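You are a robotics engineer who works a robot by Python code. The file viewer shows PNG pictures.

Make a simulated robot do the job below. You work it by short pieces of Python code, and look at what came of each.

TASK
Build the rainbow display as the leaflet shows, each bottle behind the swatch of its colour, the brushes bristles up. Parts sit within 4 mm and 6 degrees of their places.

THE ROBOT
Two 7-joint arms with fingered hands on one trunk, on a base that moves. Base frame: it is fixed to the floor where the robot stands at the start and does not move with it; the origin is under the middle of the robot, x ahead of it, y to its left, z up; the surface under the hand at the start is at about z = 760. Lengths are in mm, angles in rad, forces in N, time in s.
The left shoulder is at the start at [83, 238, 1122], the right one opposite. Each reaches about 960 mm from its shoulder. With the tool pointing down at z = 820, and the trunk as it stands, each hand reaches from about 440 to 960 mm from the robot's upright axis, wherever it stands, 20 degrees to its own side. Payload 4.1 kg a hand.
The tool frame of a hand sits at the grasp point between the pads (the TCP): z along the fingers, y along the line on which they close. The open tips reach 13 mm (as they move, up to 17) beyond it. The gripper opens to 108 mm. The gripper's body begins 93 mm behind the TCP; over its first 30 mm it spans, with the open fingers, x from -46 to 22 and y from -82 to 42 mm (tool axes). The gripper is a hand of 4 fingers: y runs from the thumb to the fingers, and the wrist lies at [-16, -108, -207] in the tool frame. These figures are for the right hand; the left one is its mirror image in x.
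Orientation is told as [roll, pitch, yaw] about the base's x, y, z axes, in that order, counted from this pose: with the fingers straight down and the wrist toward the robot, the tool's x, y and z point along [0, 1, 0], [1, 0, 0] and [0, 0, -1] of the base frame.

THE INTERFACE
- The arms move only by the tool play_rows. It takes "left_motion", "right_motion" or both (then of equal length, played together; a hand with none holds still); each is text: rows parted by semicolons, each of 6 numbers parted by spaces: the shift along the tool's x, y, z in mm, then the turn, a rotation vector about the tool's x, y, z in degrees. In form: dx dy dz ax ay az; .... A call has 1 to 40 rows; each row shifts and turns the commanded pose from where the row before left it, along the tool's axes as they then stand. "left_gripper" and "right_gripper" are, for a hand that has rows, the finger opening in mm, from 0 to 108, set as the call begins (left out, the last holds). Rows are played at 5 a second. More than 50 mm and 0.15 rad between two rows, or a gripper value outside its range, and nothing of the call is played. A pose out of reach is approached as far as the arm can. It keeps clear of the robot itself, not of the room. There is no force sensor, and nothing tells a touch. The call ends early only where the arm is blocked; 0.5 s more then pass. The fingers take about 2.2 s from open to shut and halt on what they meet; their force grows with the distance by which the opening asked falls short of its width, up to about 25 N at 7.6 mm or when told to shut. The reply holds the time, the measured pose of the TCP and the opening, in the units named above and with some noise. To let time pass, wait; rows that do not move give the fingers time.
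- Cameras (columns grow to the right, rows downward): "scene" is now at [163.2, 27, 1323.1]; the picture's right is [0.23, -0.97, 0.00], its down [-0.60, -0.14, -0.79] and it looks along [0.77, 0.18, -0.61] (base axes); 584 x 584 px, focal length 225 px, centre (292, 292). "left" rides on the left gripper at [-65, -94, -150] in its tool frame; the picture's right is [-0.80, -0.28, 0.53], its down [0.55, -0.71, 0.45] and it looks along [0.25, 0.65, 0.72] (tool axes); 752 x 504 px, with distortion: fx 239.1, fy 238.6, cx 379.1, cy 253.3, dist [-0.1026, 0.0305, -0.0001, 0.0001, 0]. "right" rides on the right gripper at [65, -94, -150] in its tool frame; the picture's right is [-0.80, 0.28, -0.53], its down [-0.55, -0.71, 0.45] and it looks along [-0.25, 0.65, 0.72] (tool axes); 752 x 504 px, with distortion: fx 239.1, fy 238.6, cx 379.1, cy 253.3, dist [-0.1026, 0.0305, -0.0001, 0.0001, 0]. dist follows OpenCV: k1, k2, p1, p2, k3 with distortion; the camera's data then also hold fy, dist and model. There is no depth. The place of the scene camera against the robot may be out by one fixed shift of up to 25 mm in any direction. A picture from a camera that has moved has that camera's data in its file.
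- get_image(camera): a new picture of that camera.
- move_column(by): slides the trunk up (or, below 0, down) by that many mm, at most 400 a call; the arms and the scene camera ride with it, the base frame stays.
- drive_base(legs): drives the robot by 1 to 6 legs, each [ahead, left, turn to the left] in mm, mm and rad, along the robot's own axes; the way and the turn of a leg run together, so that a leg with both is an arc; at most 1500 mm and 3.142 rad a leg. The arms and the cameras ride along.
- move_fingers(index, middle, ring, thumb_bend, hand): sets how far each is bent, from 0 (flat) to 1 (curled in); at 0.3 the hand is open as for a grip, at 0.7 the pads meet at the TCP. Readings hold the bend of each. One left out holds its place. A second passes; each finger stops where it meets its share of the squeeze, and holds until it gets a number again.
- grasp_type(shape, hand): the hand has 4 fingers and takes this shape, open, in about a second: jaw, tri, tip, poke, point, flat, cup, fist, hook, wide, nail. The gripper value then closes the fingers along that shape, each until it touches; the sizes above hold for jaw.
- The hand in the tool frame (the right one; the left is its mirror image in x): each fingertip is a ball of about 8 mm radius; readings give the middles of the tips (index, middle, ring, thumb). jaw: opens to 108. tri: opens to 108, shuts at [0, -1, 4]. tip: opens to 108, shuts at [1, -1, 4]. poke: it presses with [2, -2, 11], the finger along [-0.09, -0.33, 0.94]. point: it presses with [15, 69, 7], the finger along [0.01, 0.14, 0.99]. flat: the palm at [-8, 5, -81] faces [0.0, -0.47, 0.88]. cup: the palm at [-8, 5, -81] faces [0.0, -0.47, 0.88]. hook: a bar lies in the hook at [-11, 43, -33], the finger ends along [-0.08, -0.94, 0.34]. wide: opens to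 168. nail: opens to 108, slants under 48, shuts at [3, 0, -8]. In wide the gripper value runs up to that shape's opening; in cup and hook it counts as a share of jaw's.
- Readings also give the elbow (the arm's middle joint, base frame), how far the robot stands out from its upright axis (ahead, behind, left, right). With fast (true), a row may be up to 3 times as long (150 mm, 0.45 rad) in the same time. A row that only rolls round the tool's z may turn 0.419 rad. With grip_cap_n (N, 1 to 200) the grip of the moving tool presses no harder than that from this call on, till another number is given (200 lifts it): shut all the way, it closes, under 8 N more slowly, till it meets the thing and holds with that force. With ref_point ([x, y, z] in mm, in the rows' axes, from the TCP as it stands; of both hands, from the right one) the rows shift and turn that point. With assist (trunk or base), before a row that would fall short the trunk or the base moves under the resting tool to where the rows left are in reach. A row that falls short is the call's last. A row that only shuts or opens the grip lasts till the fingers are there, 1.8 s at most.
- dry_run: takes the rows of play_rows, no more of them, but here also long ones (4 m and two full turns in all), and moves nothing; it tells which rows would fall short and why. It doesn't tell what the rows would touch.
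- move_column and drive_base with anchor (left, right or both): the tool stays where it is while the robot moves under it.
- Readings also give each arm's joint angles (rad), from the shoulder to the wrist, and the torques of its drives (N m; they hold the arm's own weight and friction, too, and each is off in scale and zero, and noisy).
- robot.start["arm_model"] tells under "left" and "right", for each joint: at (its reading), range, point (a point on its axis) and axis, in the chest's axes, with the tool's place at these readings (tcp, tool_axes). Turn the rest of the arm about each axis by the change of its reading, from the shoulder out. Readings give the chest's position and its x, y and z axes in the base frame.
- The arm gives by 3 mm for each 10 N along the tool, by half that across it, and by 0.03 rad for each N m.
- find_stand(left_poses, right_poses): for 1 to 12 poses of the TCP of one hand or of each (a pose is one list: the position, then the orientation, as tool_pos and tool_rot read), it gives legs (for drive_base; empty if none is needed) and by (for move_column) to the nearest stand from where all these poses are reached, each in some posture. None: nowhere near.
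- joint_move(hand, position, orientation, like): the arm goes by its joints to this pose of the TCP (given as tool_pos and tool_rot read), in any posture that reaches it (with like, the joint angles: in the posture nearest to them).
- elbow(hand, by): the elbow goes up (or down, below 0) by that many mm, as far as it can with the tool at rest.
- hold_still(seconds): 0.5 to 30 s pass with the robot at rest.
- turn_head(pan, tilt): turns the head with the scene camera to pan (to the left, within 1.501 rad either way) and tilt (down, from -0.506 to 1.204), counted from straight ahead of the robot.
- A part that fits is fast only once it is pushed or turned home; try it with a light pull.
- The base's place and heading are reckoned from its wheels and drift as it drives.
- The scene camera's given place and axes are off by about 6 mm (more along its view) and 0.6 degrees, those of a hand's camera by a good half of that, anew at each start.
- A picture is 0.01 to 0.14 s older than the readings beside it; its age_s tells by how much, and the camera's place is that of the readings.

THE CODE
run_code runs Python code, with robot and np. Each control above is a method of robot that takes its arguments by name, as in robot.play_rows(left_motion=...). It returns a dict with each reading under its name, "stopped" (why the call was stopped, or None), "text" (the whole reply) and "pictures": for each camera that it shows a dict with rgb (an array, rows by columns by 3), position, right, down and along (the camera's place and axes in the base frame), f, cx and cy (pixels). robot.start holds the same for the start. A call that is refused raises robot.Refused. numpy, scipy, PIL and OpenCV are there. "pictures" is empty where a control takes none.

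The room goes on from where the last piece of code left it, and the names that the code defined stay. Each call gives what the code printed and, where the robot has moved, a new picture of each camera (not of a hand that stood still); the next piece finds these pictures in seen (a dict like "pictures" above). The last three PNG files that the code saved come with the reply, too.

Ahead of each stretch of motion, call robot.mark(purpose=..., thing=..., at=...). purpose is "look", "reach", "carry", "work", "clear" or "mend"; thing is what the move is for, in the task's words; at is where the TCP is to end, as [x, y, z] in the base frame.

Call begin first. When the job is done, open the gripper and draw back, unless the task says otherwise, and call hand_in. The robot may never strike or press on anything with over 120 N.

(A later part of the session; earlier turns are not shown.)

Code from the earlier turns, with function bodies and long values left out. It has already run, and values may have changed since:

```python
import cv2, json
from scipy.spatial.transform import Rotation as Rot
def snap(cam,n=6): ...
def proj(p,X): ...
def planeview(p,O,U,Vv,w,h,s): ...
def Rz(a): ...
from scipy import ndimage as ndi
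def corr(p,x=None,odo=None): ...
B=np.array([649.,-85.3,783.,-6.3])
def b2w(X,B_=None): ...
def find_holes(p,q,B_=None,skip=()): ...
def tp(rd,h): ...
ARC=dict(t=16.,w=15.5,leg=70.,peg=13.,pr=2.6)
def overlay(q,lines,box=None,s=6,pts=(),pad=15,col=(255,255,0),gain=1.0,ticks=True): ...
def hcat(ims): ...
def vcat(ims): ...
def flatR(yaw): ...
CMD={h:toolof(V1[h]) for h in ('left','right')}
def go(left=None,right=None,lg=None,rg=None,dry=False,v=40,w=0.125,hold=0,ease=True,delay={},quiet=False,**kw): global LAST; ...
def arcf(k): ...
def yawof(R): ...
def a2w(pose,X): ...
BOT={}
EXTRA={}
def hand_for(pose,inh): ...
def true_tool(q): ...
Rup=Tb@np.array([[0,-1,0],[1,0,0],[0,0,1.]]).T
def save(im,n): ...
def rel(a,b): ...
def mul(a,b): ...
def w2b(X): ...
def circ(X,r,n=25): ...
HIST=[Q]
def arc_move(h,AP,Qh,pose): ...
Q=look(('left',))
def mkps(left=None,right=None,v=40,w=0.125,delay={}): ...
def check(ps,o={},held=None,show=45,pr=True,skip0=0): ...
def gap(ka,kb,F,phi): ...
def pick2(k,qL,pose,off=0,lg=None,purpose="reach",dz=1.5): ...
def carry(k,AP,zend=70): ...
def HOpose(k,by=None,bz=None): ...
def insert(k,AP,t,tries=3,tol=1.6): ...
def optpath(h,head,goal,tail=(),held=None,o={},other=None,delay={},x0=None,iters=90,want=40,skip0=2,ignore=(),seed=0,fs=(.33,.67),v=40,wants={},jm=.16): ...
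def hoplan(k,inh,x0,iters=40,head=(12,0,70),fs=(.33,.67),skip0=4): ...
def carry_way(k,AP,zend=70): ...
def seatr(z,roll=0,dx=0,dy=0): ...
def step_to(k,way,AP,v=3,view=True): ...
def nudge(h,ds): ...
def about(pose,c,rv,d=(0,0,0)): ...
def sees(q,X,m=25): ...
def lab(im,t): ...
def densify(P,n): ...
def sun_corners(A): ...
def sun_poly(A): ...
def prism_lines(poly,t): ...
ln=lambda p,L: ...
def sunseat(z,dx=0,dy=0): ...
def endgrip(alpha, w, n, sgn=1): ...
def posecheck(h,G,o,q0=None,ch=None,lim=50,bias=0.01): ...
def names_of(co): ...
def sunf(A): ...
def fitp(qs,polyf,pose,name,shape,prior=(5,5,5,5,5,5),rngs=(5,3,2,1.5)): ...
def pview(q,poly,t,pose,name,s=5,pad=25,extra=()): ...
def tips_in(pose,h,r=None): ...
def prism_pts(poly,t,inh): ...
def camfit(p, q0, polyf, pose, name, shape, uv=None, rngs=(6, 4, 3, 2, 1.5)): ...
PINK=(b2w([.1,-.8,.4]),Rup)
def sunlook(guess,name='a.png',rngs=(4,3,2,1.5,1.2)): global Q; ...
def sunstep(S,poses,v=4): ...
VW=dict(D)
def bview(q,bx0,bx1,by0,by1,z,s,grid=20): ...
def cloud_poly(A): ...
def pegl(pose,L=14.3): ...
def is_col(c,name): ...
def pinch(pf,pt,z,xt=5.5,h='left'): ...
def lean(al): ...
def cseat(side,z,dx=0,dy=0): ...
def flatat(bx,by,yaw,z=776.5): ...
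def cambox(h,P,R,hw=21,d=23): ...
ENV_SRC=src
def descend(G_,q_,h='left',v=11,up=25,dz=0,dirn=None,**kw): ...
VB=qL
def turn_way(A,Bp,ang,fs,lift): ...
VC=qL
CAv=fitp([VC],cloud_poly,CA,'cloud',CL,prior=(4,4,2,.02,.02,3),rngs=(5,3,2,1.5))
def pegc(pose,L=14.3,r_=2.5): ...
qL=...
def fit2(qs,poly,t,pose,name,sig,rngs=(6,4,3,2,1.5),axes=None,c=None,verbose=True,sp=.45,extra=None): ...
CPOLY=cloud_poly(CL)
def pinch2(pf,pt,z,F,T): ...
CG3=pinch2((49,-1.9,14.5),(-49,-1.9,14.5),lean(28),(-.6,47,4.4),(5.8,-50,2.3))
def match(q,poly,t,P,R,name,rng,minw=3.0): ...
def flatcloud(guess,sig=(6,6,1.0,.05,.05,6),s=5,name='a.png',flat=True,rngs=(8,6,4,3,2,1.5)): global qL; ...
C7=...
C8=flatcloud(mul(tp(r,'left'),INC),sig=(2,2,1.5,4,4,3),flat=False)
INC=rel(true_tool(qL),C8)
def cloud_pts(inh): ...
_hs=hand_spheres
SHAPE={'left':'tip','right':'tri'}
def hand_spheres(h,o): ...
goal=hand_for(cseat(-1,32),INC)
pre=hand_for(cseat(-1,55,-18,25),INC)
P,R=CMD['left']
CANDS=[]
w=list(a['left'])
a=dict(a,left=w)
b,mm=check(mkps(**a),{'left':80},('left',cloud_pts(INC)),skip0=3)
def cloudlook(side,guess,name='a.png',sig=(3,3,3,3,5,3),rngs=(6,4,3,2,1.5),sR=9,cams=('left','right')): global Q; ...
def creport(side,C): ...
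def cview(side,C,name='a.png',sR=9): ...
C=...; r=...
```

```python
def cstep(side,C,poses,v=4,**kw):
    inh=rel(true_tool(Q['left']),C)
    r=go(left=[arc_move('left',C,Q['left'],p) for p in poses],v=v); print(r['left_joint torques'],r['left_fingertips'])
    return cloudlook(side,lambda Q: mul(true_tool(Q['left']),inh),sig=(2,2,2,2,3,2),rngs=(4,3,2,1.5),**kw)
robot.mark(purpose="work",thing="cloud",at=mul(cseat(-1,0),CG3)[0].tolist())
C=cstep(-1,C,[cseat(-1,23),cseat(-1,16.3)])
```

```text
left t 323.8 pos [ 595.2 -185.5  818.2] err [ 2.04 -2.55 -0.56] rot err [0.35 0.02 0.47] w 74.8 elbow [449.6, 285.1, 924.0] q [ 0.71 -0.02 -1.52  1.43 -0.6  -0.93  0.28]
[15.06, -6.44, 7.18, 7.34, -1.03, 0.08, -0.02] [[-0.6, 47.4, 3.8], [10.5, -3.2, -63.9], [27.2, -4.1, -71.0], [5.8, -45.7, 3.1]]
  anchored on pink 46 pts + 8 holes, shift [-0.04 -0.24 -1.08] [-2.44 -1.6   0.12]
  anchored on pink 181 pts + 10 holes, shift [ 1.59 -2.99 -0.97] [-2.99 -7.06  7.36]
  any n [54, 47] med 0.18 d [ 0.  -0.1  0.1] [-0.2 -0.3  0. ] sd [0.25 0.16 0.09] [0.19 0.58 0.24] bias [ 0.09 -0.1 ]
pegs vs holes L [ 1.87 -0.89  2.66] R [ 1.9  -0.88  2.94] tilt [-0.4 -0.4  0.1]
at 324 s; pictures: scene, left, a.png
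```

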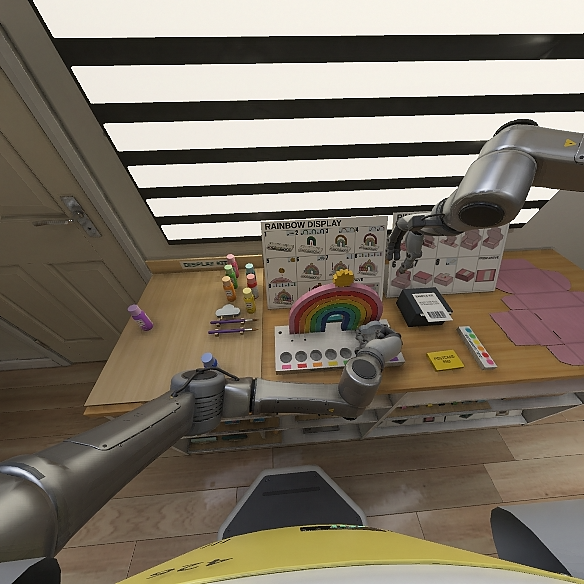

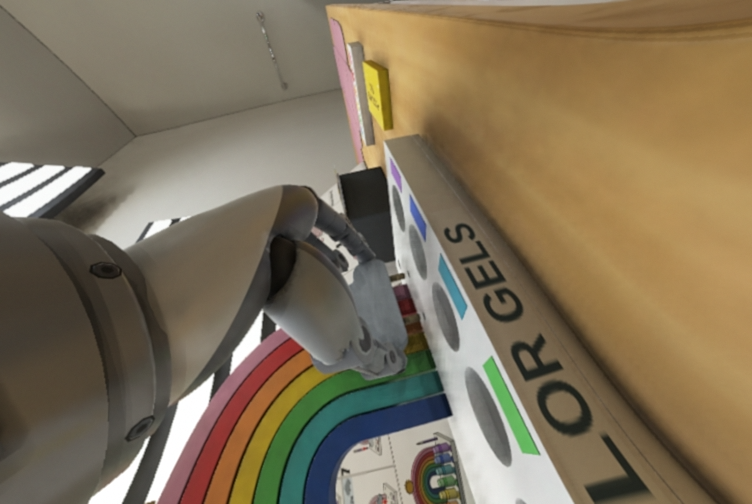

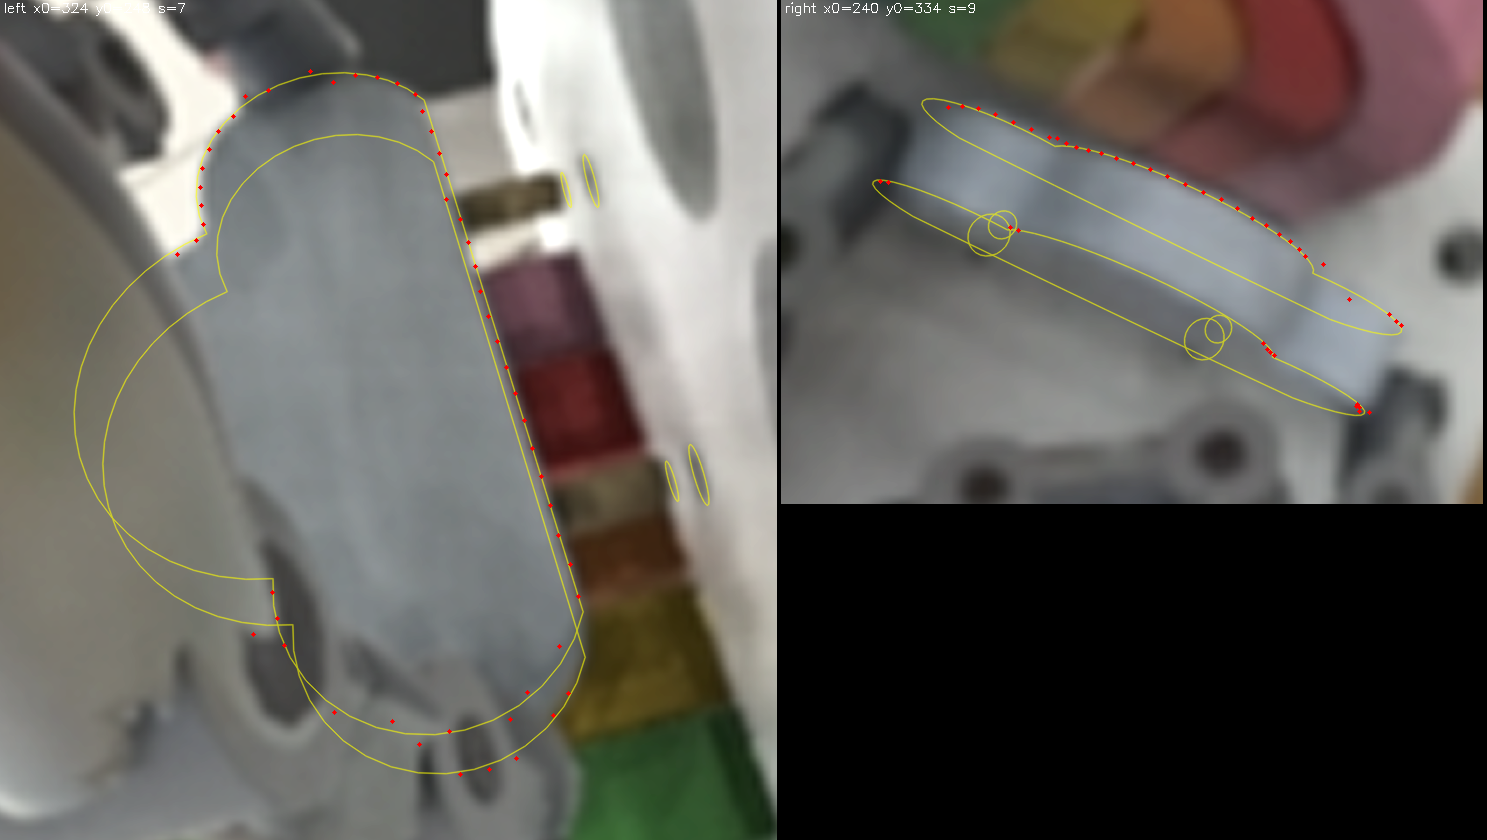

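```python
C=cstep(-1,C,[cseat(-1,15.8,.55,-.3),cseat(-1,11.5,.55,-.3)],v=2)
```

```text
left t 325.5 pos [ 592.9 -184.3  813.2] err [ 0.84 -1.89 -0.32] rot err [ 0.06 -0.    0.55] w 74.8 elbow [448.9, 283.2, 923.7] q [ 0.7  -0.02 -1.52  1.42 -0.59 -0.92  0.28]
[13.22, -5.94, 5.95, 5.46, -0.15, 0.11, 0.2] [[0.3, 46.9, 4.1], [10.5, -3.2, -63.9], [27.2, -4.1, -71.0], [5.8, -45.7, 3.1]]
  anchored on pink 44 pts + 5 holes, shift [ 1.47  0.23 -0.72] [ 2.48 -3.31  1.57]
  anchored on pink 179 pts + 10 holes, shift [ 1.64 -3.   -1.09] [-2.92 -7.35  7.37]
  any n [51, 52] med 0.17 d [ 1.  -0.5  0.4] [-0.1 -1.8 -0. ] sd [0.21 0.15 0.09] [0.19 0.52 0.22] bias [0.12 0.41]
pegs vs holes L [ 1.09 -1.29 -1.03] R [ 0.99 -1.29 -0.81] tilt [-0.3 -1.9 -0.1]
at 325 s; pictures: scene, left, a.png
```

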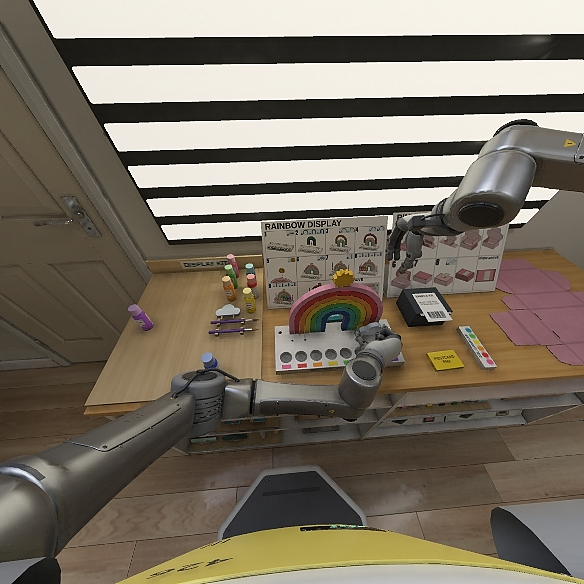

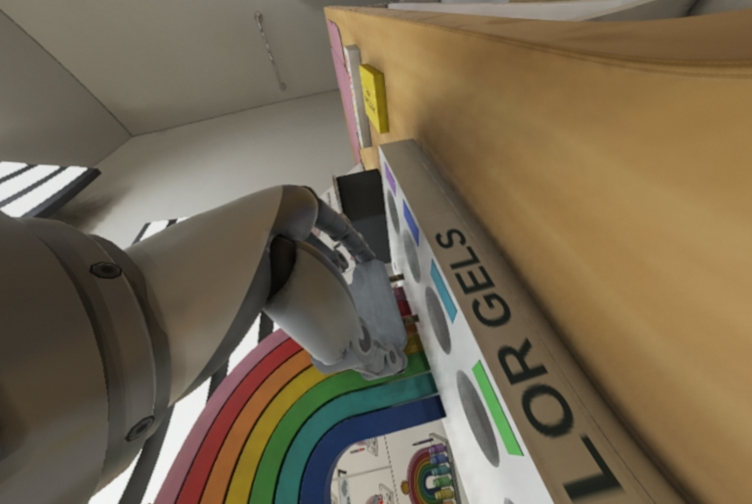

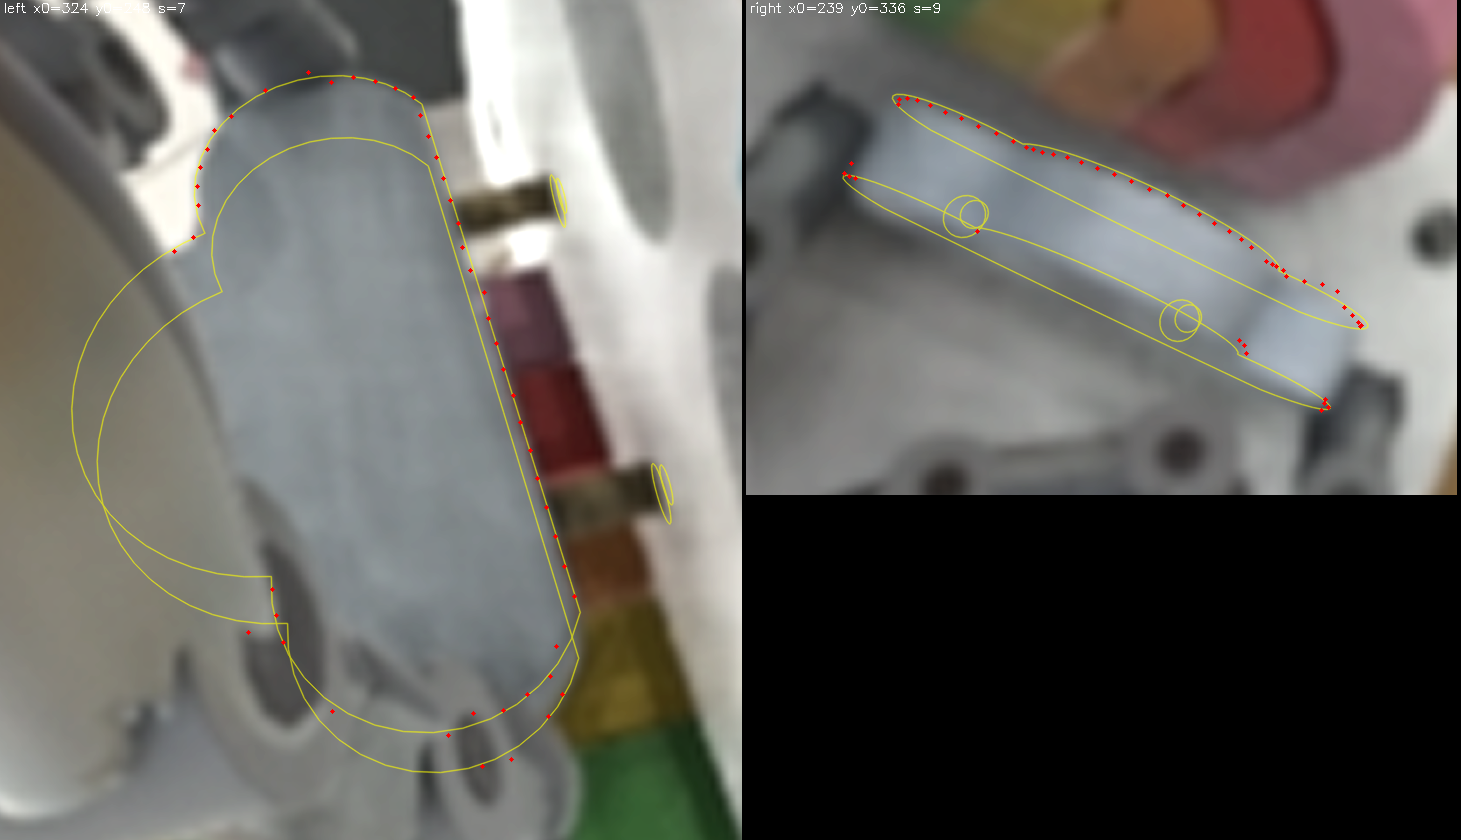

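```python
def cnudge(side,C,ds,v=1.6,**kw):
    inh=rel(true_tool(Q['left']),C)
    r=go(left=nudge('left',ds),v=v); print(r['left_joint torques'],r['left_fingertips'])
    return cloudlook(side,lambda Q: mul(true_tool(Q['left']),inh),sig=(2,2,2,2,3,2),rngs=(4,3,2,1.5),**kw)
C=cnudge(-1,C,[(-.7,.7,.6),(-1.3,1.2,0),(-1.3,1.2,-2.5)])
```

```text
left t 327.2 pos [ 592.3 -185.   809.9] err [ 1.39 -3.93 -1.12] rot err [0.09 0.22 0.54] w 74.8 elbow [451.1, 287.9, 922.0] q [ 0.7  -0.02 -1.52  1.42 -0.6  -0.92  0.29]
[14.71, -7.07, 6.85, 7.2, -1.13, 0.11, 0.03] [[-0.6, 46.9, 3.8], [10.5, -3.2, -63.9], [27.2, -4.1, -71.0], [5.8, -45.7, 3.1]]
  anchored on pink 45 pts + 3 holes, shift [ 2.63  0.71 -1.15] [ 1.78 -6.88  4.01]
  anchored on pink 178 pts + 10 holes, shift [ 1.59 -3.04 -1.  ] [-2.85 -7.27  7.35]
  any n [50, 50] med 0.19 d [-0.7  0.2 -0.4] [ 0.   0.9 -0. ] sd [0.2  0.14 0.11] [0.24 0.54 0.22] bias [-0.02  0.49]
pegs vs holes L [ 0.24 -0.66 -5.32] R [ 0.13 -0.66 -5.04] tilt [-0.4 -1.  -0.2]
at 327 s; pictures: scene, left, a.png
```

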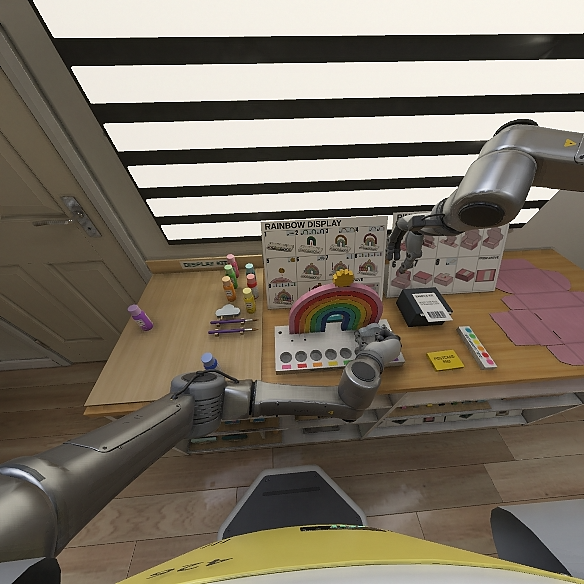

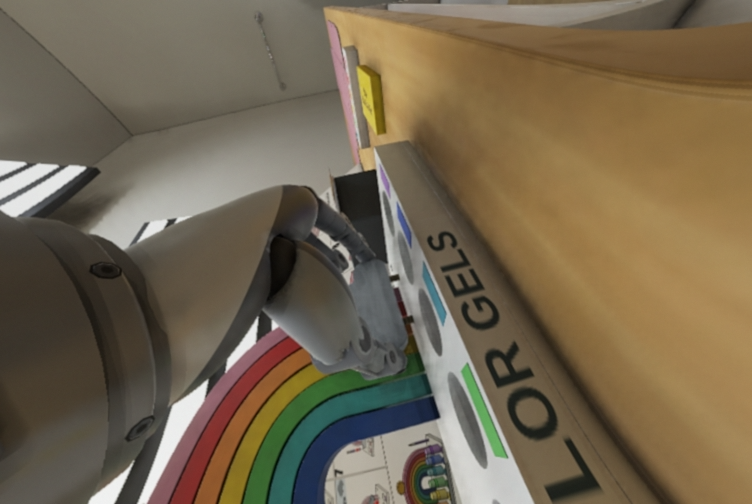

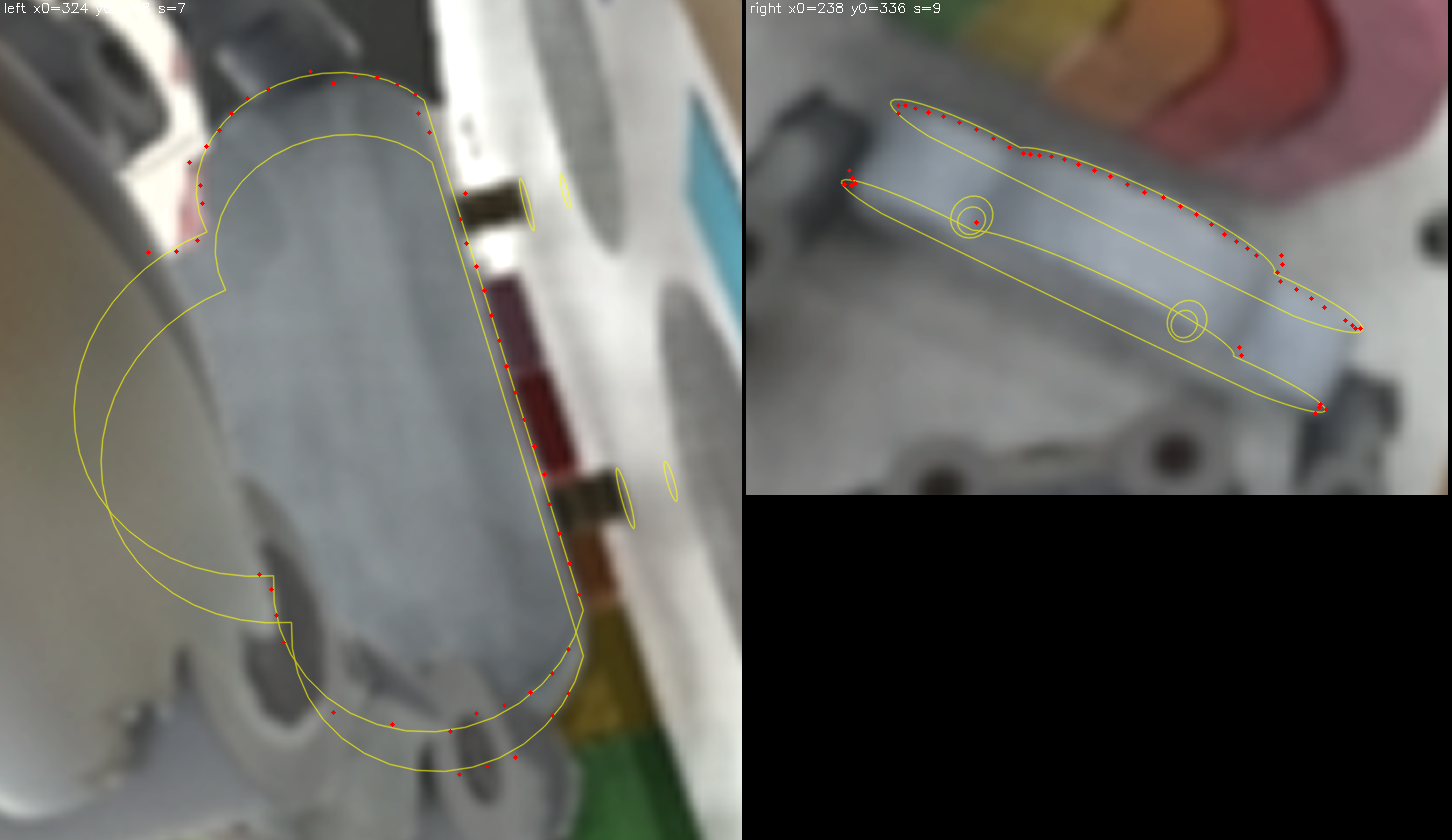

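```python
r=go(left=nudge('left',[(0,0,-10.2)]),v=3); print(r['left_joint torques'])
C=cloudlook(-1,cseat(-1,0),sig=(1,1,2,1,2,1),rngs=(4,3,2,1.5))
if w2b(C[0])[2]<1.8:
    robot.mark(purpose="clear",thing="cloud",at=(CMD['left'][0]+[0,0,60]).tolist())
    r=go(left=[],lg=100); print(r['left_fingertips'])
    C=cloudlook(-1,C,sig=(1,1,1,1,3,1),rngs=(3,2,1.5))
```

```text
left t 328.9 pos [ 592.4 -183.1  801.4] err [ 1.49 -2.03  0.58] rot err [0.12 0.05 0.49] w 75.0 elbow [448.5, 286.9, 921.3] q [ 0.7  -0.02 -1.54  1.39 -0.62 -0.91  0.32]
[12.18, -5.51, 5.54, 5.47, -0.06, 0.23, 0.28]
  anchored on pink 36 pts + 2 holes, shift [ 1.52  0.37 -1.29] [ 2.73 -8.39  1.09]
  anchored on pink 180 pts + 10 holes, shift [ 1.61 -3.02 -1.1 ] [-2.79 -7.36  7.31]
  any n [51, 51] med 0.16 d [-0.7  0.2  0.6] [-0.4 -1.9 -0.3] sd [0.24 0.17 0.1 ] [0.19 0.54 0.22] bias [0.11 0.3 ]
pegs vs holes L [  0.34  -0.03 -13.58] R [  0.14  -0.03 -13.28] tilt [-0.4 -1.9 -0.3]
left t 330.5 pos [ 591.6 -183.2  799.9] err [ 0.69 -2.13 -0.92] rot err [-0.04  0.12  0.43] w 96.4 elbow [450.8, 289.4, 924.4] q [ 0.7  -0.02 -1.54  1.39 -0.62 -0.91  0.32]
[[0.1, 58.3, 3.7], [9.9, -4.2, -50.8], [27.5, -6.7, -59.2], [7.2, -58.6, 2.2]]
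  anchored on pink 37 pts + 2 holes, shift [ 0.77 -0.   -0.58] [ 2.1  -3.84  1.81]
  anchored on pink 180 pts + 10 holes, shift [ 1.61 -2.96 -0.98] [-2.97 -7.25  7.33]
  any n [54, 47] med 0.13 d [-0.1  0.1 -0.4] [ 0.4  1.7 -0.1] sd [0.27 0.16 0.1 ] [0.19 0.58 0.22] bias [0.15 0.09]
pegs vs holes L [ -0.54   0.31 -13.87] R [ -0.8    0.31 -13.87] tilt [-0.  -0.3 -0.4]
at 331 s; pictures: scene, left, a.png
```

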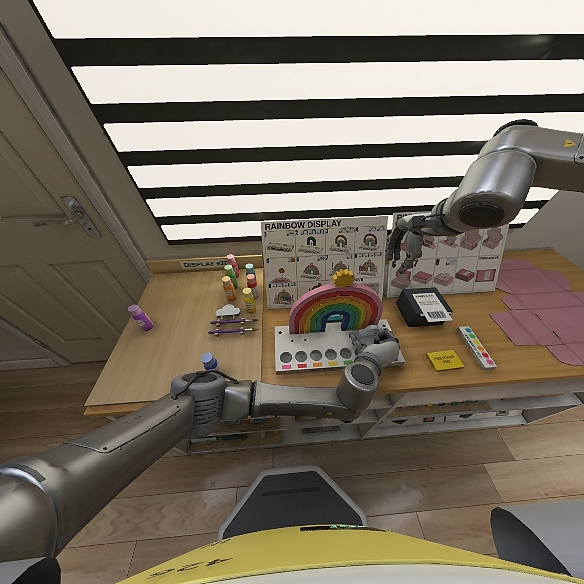

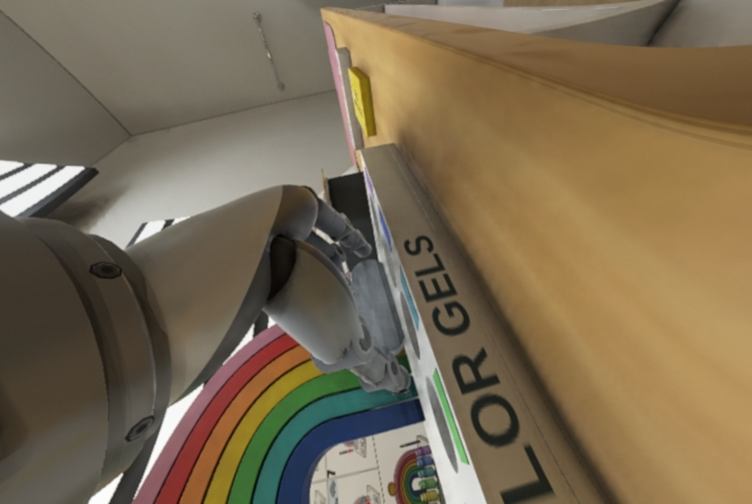

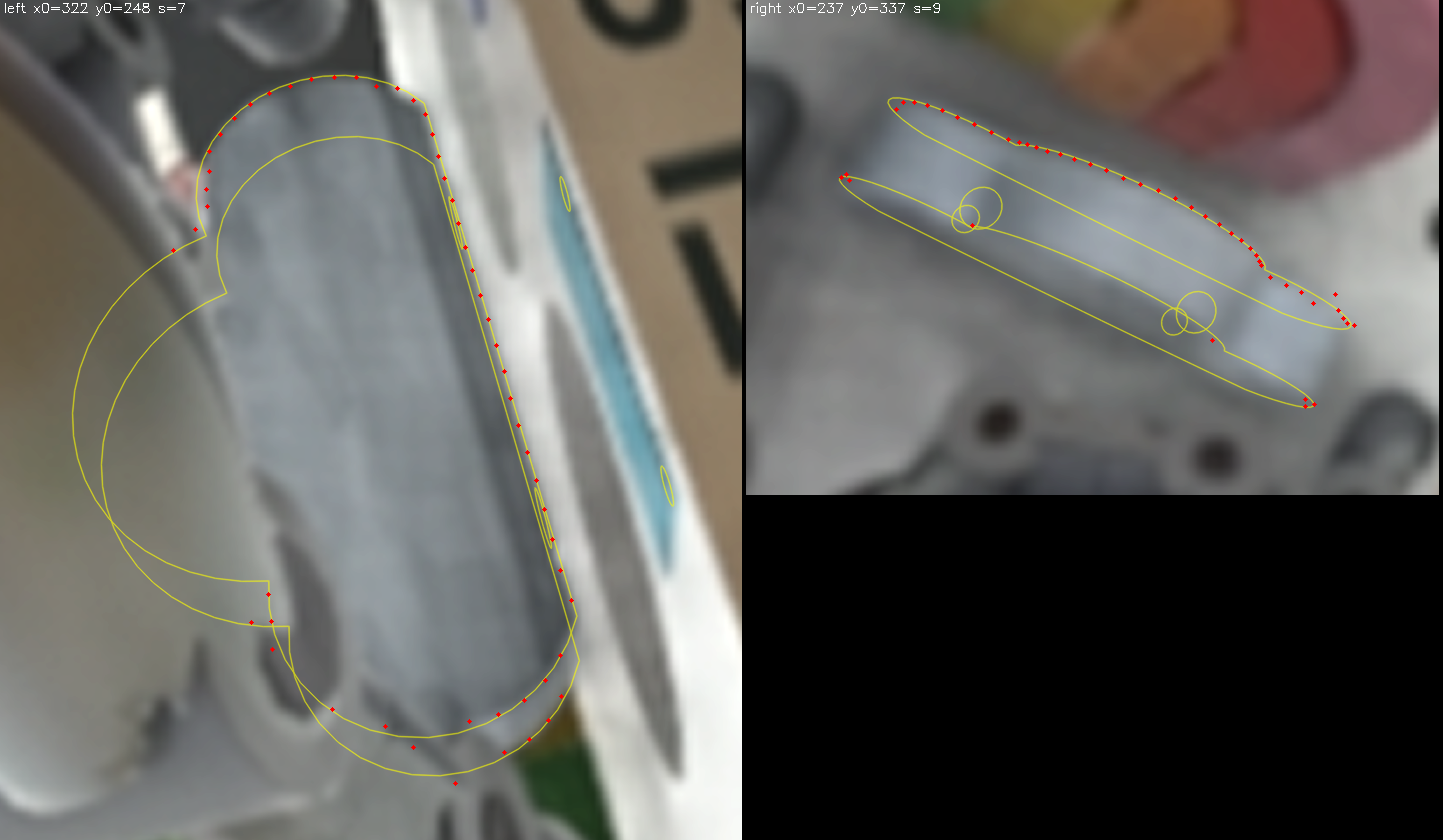

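```python
EXTRA['cloudR']=((-39,-154,0),(-25,-70,48))
CA=(CAv[0],flatR(yawof(CAv[1])))
def diag(al):
    d=np.array([74.2,0,32.1]); d/=np.linalg.norm(d); up=np.array([-d[2],0,d[0]]); a=np.radians(al)
    return pinch2((27.1,-2.2,37.6),(-47.1,-2.2,5.3),np.cos(a)*np.array([0,1.,0])-np.sin(a)*up,(-.3,40,4.2),(4.5,-41,2.8))
for al in (0,-10,-18):
    print(al); q=posecheck('left',mul(CA,diag(al)),82,np.array([.8,1,-1,1.7,1.2,-.8,0]),bias=.003)
CD=diag(-15); GA=mul(CA,CD); CA2=flatat(-20,482,1.5,776.8)
q=posecheck('left',mul(CA2,CD),82,q); q=posecheck('left',mul(CA2,CG3),100,q)
P,R=CMD['left']; CANDS=[]
for x0 in ([0,0,60,0,0,0,60,0],[0,0,60,-40,20,30,60,-30]):
    CANDS.append(optpath('left',[(P+R@[0,0,-22]+[0,0,6],R),(P+R@[0,0,-40]+[0,0,35],R)],(GA[0]+[0,0,125]+Rz(B[3])@[-22,12,0],GA[1]),[(GA[0]+[0,0,50]+Rz(B[3])@[-8,4,0],GA[1])],o={'left':96},iters=70,x0=x0,wants={'left-blue':35,'left-rainbow':25,'left-cloudR':15,'left-yellow':15,'left-orange':15},skip0=3))
```

```text
0
  q [ 0.81  0.88 -1.07  1.62  1.36 -0.75 -0.33] ep 0.0 elbow [ 512.  583. 1072.] {'orange': (2, 12), 'red': (37, 2), 'yellow': (12, 2), 'table': (2, 15), 'brushes': (8, 16), 'cloudA': (-10, 0)}
-10
  q [ 0.75  0.89 -1.09  1.73  1.03 -0.69 -0.16] ep 0.0 elbow [ 495.  595. 1059.] {'orange': (10, 12), 'red': (41, 2), 'yellow': (6, 2), 'table': (2, 15), 'brushes': (5, 16), 'cloudA': (-10, 0)}
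-18
  q [ 0.69  0.89 -1.09  1.78  0.75 -0.67 -0.05] ep 0.0 elbow [ 480.  599. 1043.] {'orange': (17, 12), 'red': (43, 1), 'yellow': (3, 2), 'table': (2, 15), 'brushes': (3, 16), 'cloudA': (-10, 0)}
  q [ 0.48  1.28 -1.07  2.01  0.89 -0.44 -0.14] ep 0.0 elbow [ 386.  707. 1119.] {'table': (2, 15), 'brushes': (35, 1)}
  q [ 0.94  0.97 -1.21  1.25  2.21 -1.34 -1.1 ] ep 0.0 elbow [ 523.  598. 1121.] {'purple': (7, 26), 'table': (1, 15), 'brushes': (15, 1)}
x [-53.0, 37.0, 88.0, 107.0, -33.0, -26.0, 122.0, 15.0] cost 82.2
23 clear: {'left-orange': (25, 22, 12), 'left-yellow': (3, 22, 2), 'left-rainbow': (27, 10, 0), 'left-sun': (38, 10, 1), 'left-brushes': (36, 22, 15), 'left-cloudA': (40, 22, 0)} {'left': (0.16, 'j', 4, 'row', 11)} {'left': [0.45, 0.59, -0.47, 1.86, 0.82, -1.19, -0.45]}
23 rows: every row is in reach
x [-74.0, 11.0, 79.0, 126.0, -7.0, 7.0, 123.0, 11.0] cost 83.5
24 clear: {'left-orange': (25, 23, 12), 'left-yellow': (3, 23, 2), 'left-rainbow': (24, 12, 0), 'left-sun': (41, 11, 1), 'left-brushes': (36, 23, 15), 'left-cloudA': (40, 23, 0)} {'left': (0.16, 'j', 4, 'row', 12)} {'left': [0.44, 0.56, -0.44, 1.86, 0.8, -1.22, -0.47]}
24 rows: every row is in reach
at 331 s; pictures: scene
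```

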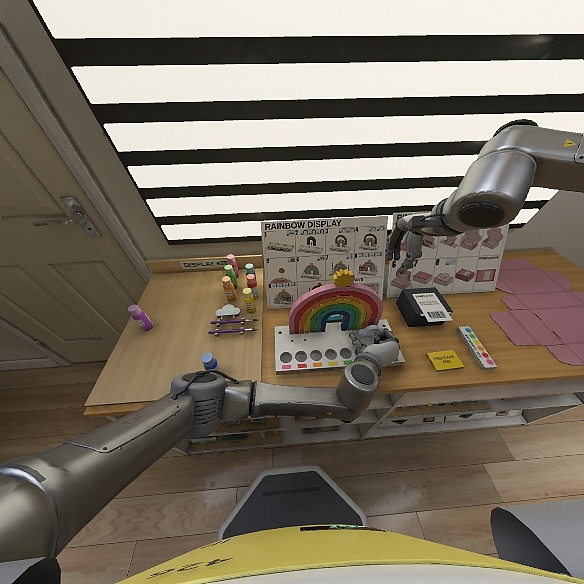

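```python
VW.update(VB=VB,VC=VC)
def sideview(q,c,z0=760,z1=885,hw=28,s=6):
    d=np.array([c[0],c[1],0])-q['position']*[1,1,0]; d/=np.linalg.norm(d); u=np.array([d[1],-d[0],0])
    im=np.ascontiguousarray(planeview(q,np.array([c[0],c[1],z1])-hw*u,u,[0,0,-1],2*hw,z1-z0,s))
    for z in range(770,z1,10): cv2.line(im,(0,int((z1-z)*s)),(25,int((z1-z)*s)),(0,255,255),1); cv2.putText(im,str(z),(2,int((z1-z)*s)-2),0,.4,(255,255,255),1)
    for x in (-15,0,15): cv2.line(im,(int((hw+x)*s),0),(int((hw+x)*s),im.shape[0]),(0,255,255),1)
    return im
low=[(n,q) for n,q in VW.items() if q['cam']!='scene']
for k,c in BOT.items():
    L=[(round(sees(q,[c[0],c[1],840],12)),n,round(np.degrees(np.arcsin((q['position'][2]-840)/sees(q,[c[0],c[1],840],12))))) for n,q in low if sees(q,[c[0],c[1],840],12)]
    print(k,c,sorted(L)[:7])
save(hcat([sideview(VW['qL'],BOT[k]) for k in ('orange','green','pink','teal')]+[sideview(VW['VB'],BOT['blue'])]),'a.png')
```

```text
purple [782.92 515.9  874.  ] [(153, 'V2l', 84), (285, 'VC', 19), (457, 'V1l', 61), (566, 'V0l', 45), (568, 'H27r', 40), (569, 'H28r', 40), (578, 'H37r', 42)]
blue [573.86 287.6  874.  ] [(156, 'VS', 87), (162, 'VB', 64), (352, 'H10r', 67), (353, 'H9r', 67), (355, 'H18r', 70), (355, 'H19r', 70), (355, 'V2l', 25)]
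orange [858.56 241.2  874.  ] [(201, 'qL', 51), (320, 'V2l', 28), (353, 'VB', 25), (429, 'H3r', 27), (429, 'H4r', 27), (429, 'H6r', 27), (430, 'H5r', 27)]
green [916.29 236.38 874.  ] [(212, 'qL', 47), (340, 'V2l', 27), (404, 'VB', 21), (469, 'H3r', 24), (469, 'H4r', 25), (469, 'H6r', 24), (470, 'H5r', 25)]
pink [979.78 228.8  874.  ] [(242, 'qL', 40), (373, 'V2l', 24), (464, 'VB', 18), (516, 'H3r', 22), (516, 'H4r', 22), (516, 'H6r', 22), (517, 'H5r', 22)]
teal [907.92 163.01 874.  ] [(263, 'qL', 36), (396, 'VS', 23), (400, 'V2l', 22), (408, 'V5l', 6), (425, 'VB', 20), (429, 'H8l', 5), (429, 'H9l', 5)]
red [854.2  162.23 874.  ] [(259, 'qL', 37), (351, 'VS', 26), (376, 'H8l', 6), (376, 'H9l', 6), (382, 'VB', 23), (387, 'H3r', 30), (388, 'H4r', 30)]
yellow [790.25 176.2  874.  ] [(295, 'VS', 32), (328, 'VB', 27), (348, 'H3r', 34), (348, 'H4r', 34), (348, 'H6r', 34), (349, 'H7r', 34), (350, 'H19l', 8)]
at 331 s; pictures: a.png
```

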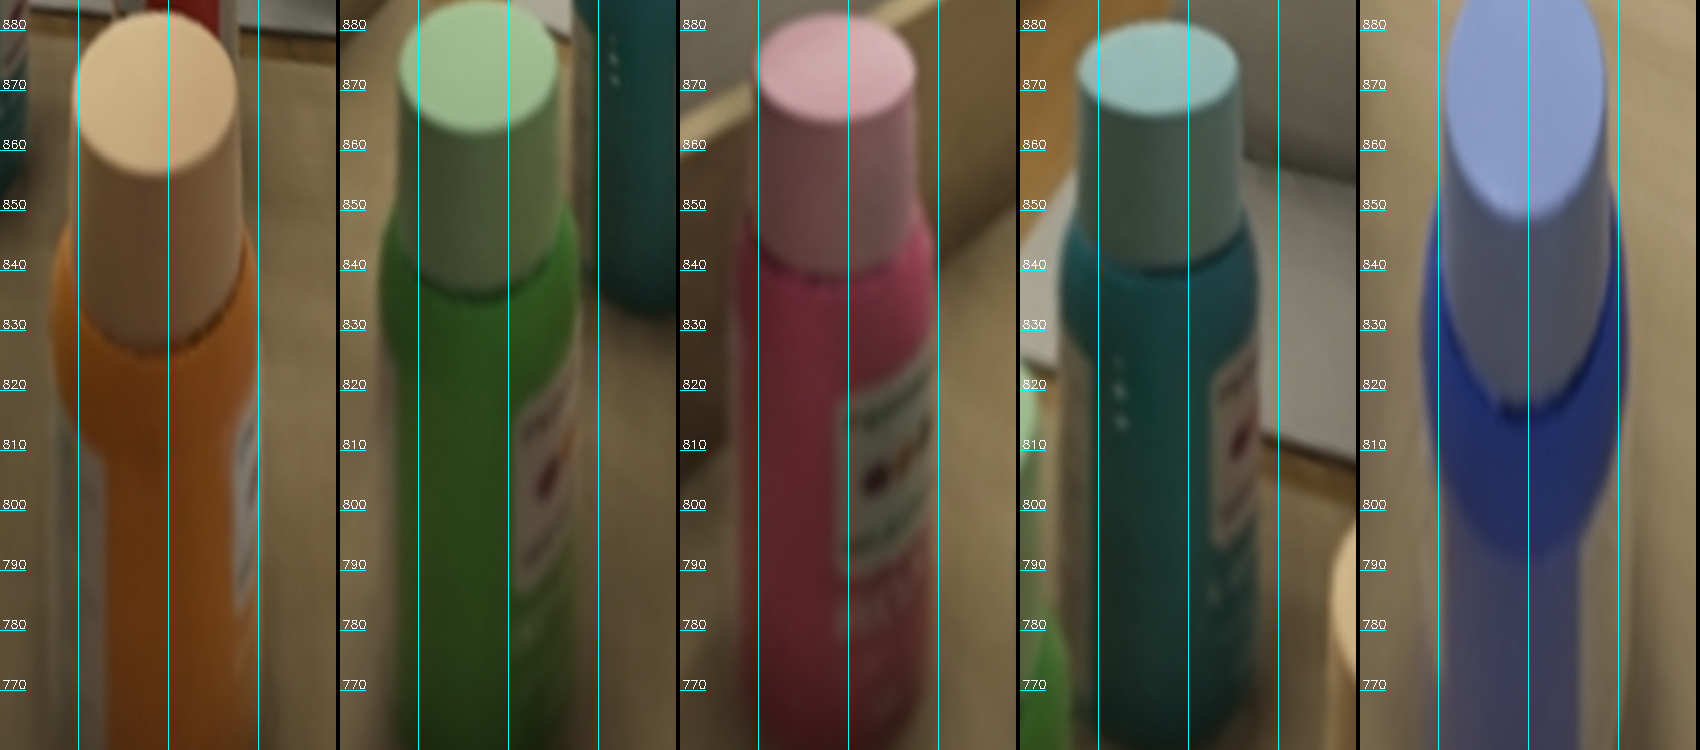

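```python
def edge_search(q,X,Xin,rng,pol=0):
    uv=proj(q,X); nn=proj(q,Xin)-uv
    return uv,nn
def cap_match(q,c,r_,rng,R=None,n=36):
    th=np.linspace(0,2*np.pi,n,endpoint=False); R=np.eye(3) if R is None else R
    D_=np.c_[np.cos(th),np.sin(th),0*th]@R.T; T_=np.c_[-np.sin(th),np.cos(th),0*th]@R.T; X=c+r_*D_
    uv=proj(q,X); tg=proj(q,X+T_*.3)-uv; tg/=np.linalg.norm(tg,axis=1)[:,None]; nn=np.c_[tg[:,1],-tg[:,0]]; nn*=np.sign(((proj(q,c)-uv)*nn).sum(1))[:,None]
    im=q['rgb'].astype(np.float32); H,W=im.shape[:2]; cu=proj(q,c)
    if not(3<cu[0]<W-3 and 3<cu[1]<H-3): return D_[:0],uv[:0],nn[:0]
    ref=cv2.getRectSubPix(im,(3,3),(float(cu[0]),float(cu[1]))).reshape(-1,3).mean(0)
    ts=np.arange(-rng-3,rng+3.01,.25); S_=(uv[:,None]+nn[:,None]*ts[None,:,None]).astype(np.float32); pr=cv2.remap(im,S_[...,0],S_[...,1],cv2.INTER_CUBIC)
    g=np.linalg.norm(ndi.gaussian_filter1d(pr,2,axis=1,order=1),axis=2)*4; col=np.abs(pr-ref).max(2)<.13*ref.mean()+4
    ok=np.roll(col,-8,1)&~np.roll(col,8,1)&(np.abs(ts)<=rng)&(g>np.roll(g,1,1))&(g>=np.roll(g,-1,1))&(g>5); sc=g*ok; j=np.clip(sc.argmax(1),1,len(ts)-2); ii=np.arange(n)
    a,b,c_=g[ii,j-1],g[ii,j],g[ii,j+1]; off=ts[j]+.25*np.clip(.5*(a-c_)/(a-2*b+c_-1e-9),-1,1); s=(sc.max(1)>0)&(uv.min(1)>4)&(uv[:,0]<W-4)&(uv[:,1]<H-4)
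    return D_[s],(uv+nn*off[:,None])[s],nn[s]
def capfit(qs,c,r_=13.3,sig=(5,5,3,.01),rngs=(6,4,2.5,1.5),verbose=True):
    x=np.zeros(4); sg=np.array(sig,float); c=np.array(c,float)
    for rng in rngs:
        M=[cap_match(q,c+x[:3],r_+x[3],rng) for q in qs]
        res=lambda x: np.concatenate([((proj(q,c+x[:3]+(r_+x[3])*D_)-m)*nn).sum(1) if len(m) else np.zeros(0) for q,(D_,m,nn) in zip(qs,M)])
        for it in range(4):
            r0=res(x); J=np.array([(res(x+np.eye(4)[i]*1e-3)-r0)/1e-3 for i in range(4)]).T; w=1/(1+(r0/max(.5,rng/3))**2)/.4**2
            H=J.T@(J*w[:,None])+np.diag(1/sg**2); x=x-np.linalg.solve(H,J.T@(w*r0)+x/sg**2)
    if verbose: print('  cap',(c+x[:3]).round(1),'r %.2f'%(r_+x[3]),'n',[len(m[1]) for m in M],'med %.2f'%np.median(np.abs(r0)),'d',x[:3].round(1))
    return c+x[:3]
CAPS={}; ims=[]
for k,c in BOT.items():
    ns=[n for n in ('H10r','H18r','H27r','H37r','H4r','H29r','V1l','V1r','qL','VB','VS','VC','V2l') if sees(VW[n],[c[0],c[1],872],14)]
    print(k,ns); CAPS[k]=capfit([VW[n] for n in ns],[c[0],c[1],872],sig=(5,5,3,1))
    row=[overlay(VW[n],[circ(CAPS[k],13.3)],s=3,pad=8) for n in ns[:9]]; ims.append(hcat([cv2.resize(i,(150,150)) for i in row]))
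save(vcat(ims),'a.png'); print({k:w2b(v).round(1).tolist() for k,v in CAPS.items()})
```

```text
purple ['H27r', 'H37r', 'V1l', 'VC', 'V2l']
  cap [786.6 518.7 871.1] r 13.45 n [24, 32, 33, 30, 36] med 0.40 d [ 3.6  2.8 -0.9]
blue ['H10r', 'H18r', 'H27r', 'H37r', 'V1l', 'VB', 'VS']
  cap [574.9 285.9 871.5] r 13.32 n [36, 36, 36, 36, 33, 36, 8] med 0.17 d [ 1.  -1.7 -0.5]
orange ['H10r', 'H18r', 'H27r', 'H37r', 'H29r', 'V1l', 'V1r', 'qL', 'VB', 'V2l']
  cap [860.9 241.8 871.7] r 13.53 n [36, 36, 36, 36, 36, 36, 36, 36, 0, 21] med 0.12 d [ 2.4  0.6 -0.3]
green ['H10r', 'H18r', 'H27r', 'H37r', 'H29r', 'V1l', 'V1r', 'qL', 'VB', 'V2l']
  cap [922.5 234.8 871.9] r 13.61 n [36, 36, 36, 36, 36, 36, 36, 33, 0, 4] med 0.12 d [ 6.2 -1.6 -0.1]
pink ['H10r', 'H18r', 'H27r', 'H37r', 'H29r', 'V1l', 'V1r', 'qL', 'VB', 'V2l']
  cap [983.8 227.6 872.1] r 13.54 n [36, 36, 36, 36, 36, 36, 33, 36, 0, 0] med 0.12 d [ 4.  -1.2  0.1]
teal ['H10r', 'H18r', 'H27r', 'H37r', 'H4r', 'H29r', 'V1l', 'V1r', 'qL', 'VB', 'V2l']
  cap [914.  160.4 871.9] r 13.65 n [36, 36, 36, 36, 36, 36, 36, 36, 36, 0, 23] med 0.11 d [ 6.1 -2.6 -0.1]
red ['H10r', 'H18r', 'H27r', 'H37r', 'H4r', 'H29r', 'V1l', 'V1r', 'qL', 'VB', 'VS', 'V2l']
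  cap [856.6 159.1 871.8] r 13.57 n [36, 36, 36, 36, 36, 36, 36, 36, 36, 0, 0, 36] med 0.16 d [ 2.4 -3.2 -0.2]
yellow ['H10r', 'H18r', 'H27r', 'H37r', 'H4r', 'H29r', 'V1l', 'V1r', 'VB', 'VS', 'V2l']
  cap [790.8 174.6 871.4] r 13.67 n [36, 36, 36, 36, 36, 36, 36, 36, 14, 0, 33] med 0.12 d [ 0.6 -1.6 -0.6]
{'purple': [70.0, 608.1, 81.9], 'blue': [-113.3, 352.3, 82.3], 'orange': [175.9, 341.7, 82.5], 'green': [237.9, 341.8, 82.7], 'pink': [299.6, 341.7, 82.9], 'teal': [238.0, 266.9, 82.7], 'red': [181.2, 259.0, 82.6], 'yellow': [114.1, 266.8, 82.2]}
at 331 s; pictures: a.png
```

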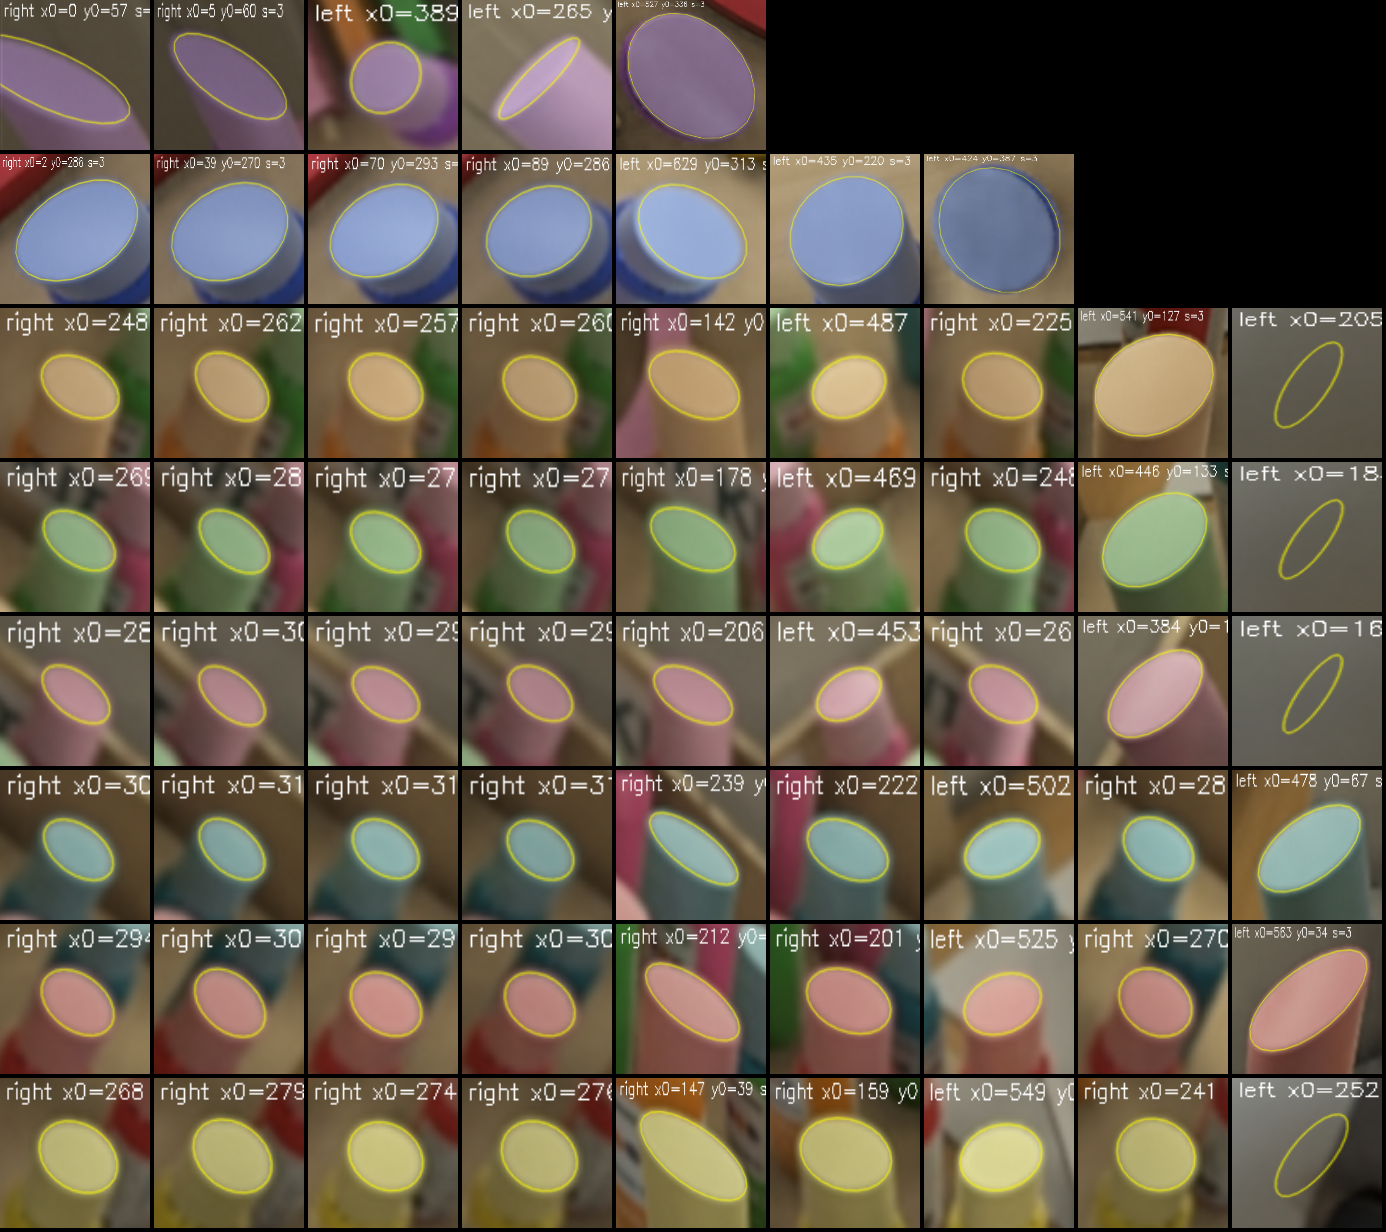

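```python
for k in BOT: BOT[k]=np.r_[CAPS[k][:2],872.]
ENV_SRC=ENV_SRC.replace("X[:,1]-c[1])-15;","X[:,1]-c[1])-np.where(X[:,2]>c[2]-18,14.5,16.5);"); exec(ENV_SRC)
for al in (-3,-7,-10):
    print(al); q=posecheck('left',mul(CA,diag(al)),80,np.array([.8,1,-1,1.7,1.2,-.8,0]),bias=.003)
CD=diag(-6); GA=mul(CA,CD); CA2=flatat(-45,478,1.5,776.8)
q=posecheck('left',mul(CA2,CD),82,q); q=posecheck('left',mul(CA2,CG3),100,q)
yv=GA[1][:,1]
P,R=CMD['left']; CANDS=[]
for x0 in ([-53,37,88,107,-33,-26,122,15],[-10,0,120,0,10,0,100,-20]):
    CANDS.append(optpath('left',[(P+R@[0,0,-22]+[0,0,6],R),(P+R@[0,0,-40]+[0,0,35],R)],(GA[0]+[0,0,125]-22*yv+Rz(B[3])@[-18,0,0],GA[1]),[(GA[0]+[0,0,50]-14*yv+Rz(B[3])@[-8,0,0],GA[1])],o={'left':96},iters=70,x0=x0,wants={'left-blue':35,'left-rainbow':25,'left-cloudR':15,'left-yellow':15,'left-orange':15},skip0=3))
```

```text
-3
  q [ 0.8   0.88 -1.07  1.66  1.27 -0.73 -0.28] ep 0.0 elbow [ 507.  587. 1069.] {'orange': (5, 12), 'red': (42, 2), 'yellow': (10, 2), 'table': (2, 15), 'brushes': (7, 16), 'cloudA': (-10, 0)}
-7
  q [ 0.77  0.89 -1.08  1.7   1.13 -0.7  -0.21] ep 0.0 elbow [ 500.  592. 1064.] {'orange': (8, 12), 'red': (43, 2), 'yellow': (8, 2), 'table': (2, 15), 'brushes': (6, 16), 'cloudA': (-10, 0)}
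-10
  q [ 0.75  0.89 -1.09  1.73  1.03 -0.69 -0.16] ep 0.0 elbow [ 495.  595. 1059.] {'orange': (11, 12), 'red': (44, 2), 'yellow': (7, 2), 'table': (2, 15), 'brushes': (5, 16), 'cloudA': (-10, 0)}
  q [ 0.51  1.31 -1.06  2.03  1.22 -0.5  -0.31] ep 0.0 elbow [ 389.  709. 1133.] {'table': (2, 15), 'brushes': (35, 1)}
  q [ 0.84  1.02 -1.1   1.39  2.13 -1.32 -1.02] ep 0.0 elbow [ 500.  620. 1110.] {'purple': (0, 26), 'table': (1, 15), 'brushes': (29, 1)}
x [-46.0, 44.0, 80.0, 90.0, -41.0, -25.0, 115.0, 28.0] cost 65.3
23 clear: {'left-orange': (27, 22, 12), 'left-yellow': (16, 22, 2), 'left-rainbow': (25, 11, 0), 'left-sun': (43, 10, 1), 'left-brushes': (38, 22, 15), 'left-cloudA': (40, 22, 0)} {'left': (0.16, 'j', 4, 'row', 11)} {'left': [0.5, 0.63, -0.44, 1.8, 1.01, -1.25, -0.44]}
23 rows: every row is in reach
x [-67.0, 25.0, 80.0, 127.0, 50.0, 50.0, 169.0, -3.0] cost 73.7
27 clear: {'left-orange': (27, 26, 12), 'left-yellow': (16, 26, 2), 'left-rainbow': (32, 13, 0), 'left-brushes': (38, 26, 15), 'left-cloudA': (40, 26, 0)} {'left': (0.17, 'j', 4, 'row', 13)} {'left': [0.48, 0.58, -0.39, 1.79, 0.98, -1.3, -0.47]}
27 rows: every row is in reach
at 331 s; pictures: scene
```

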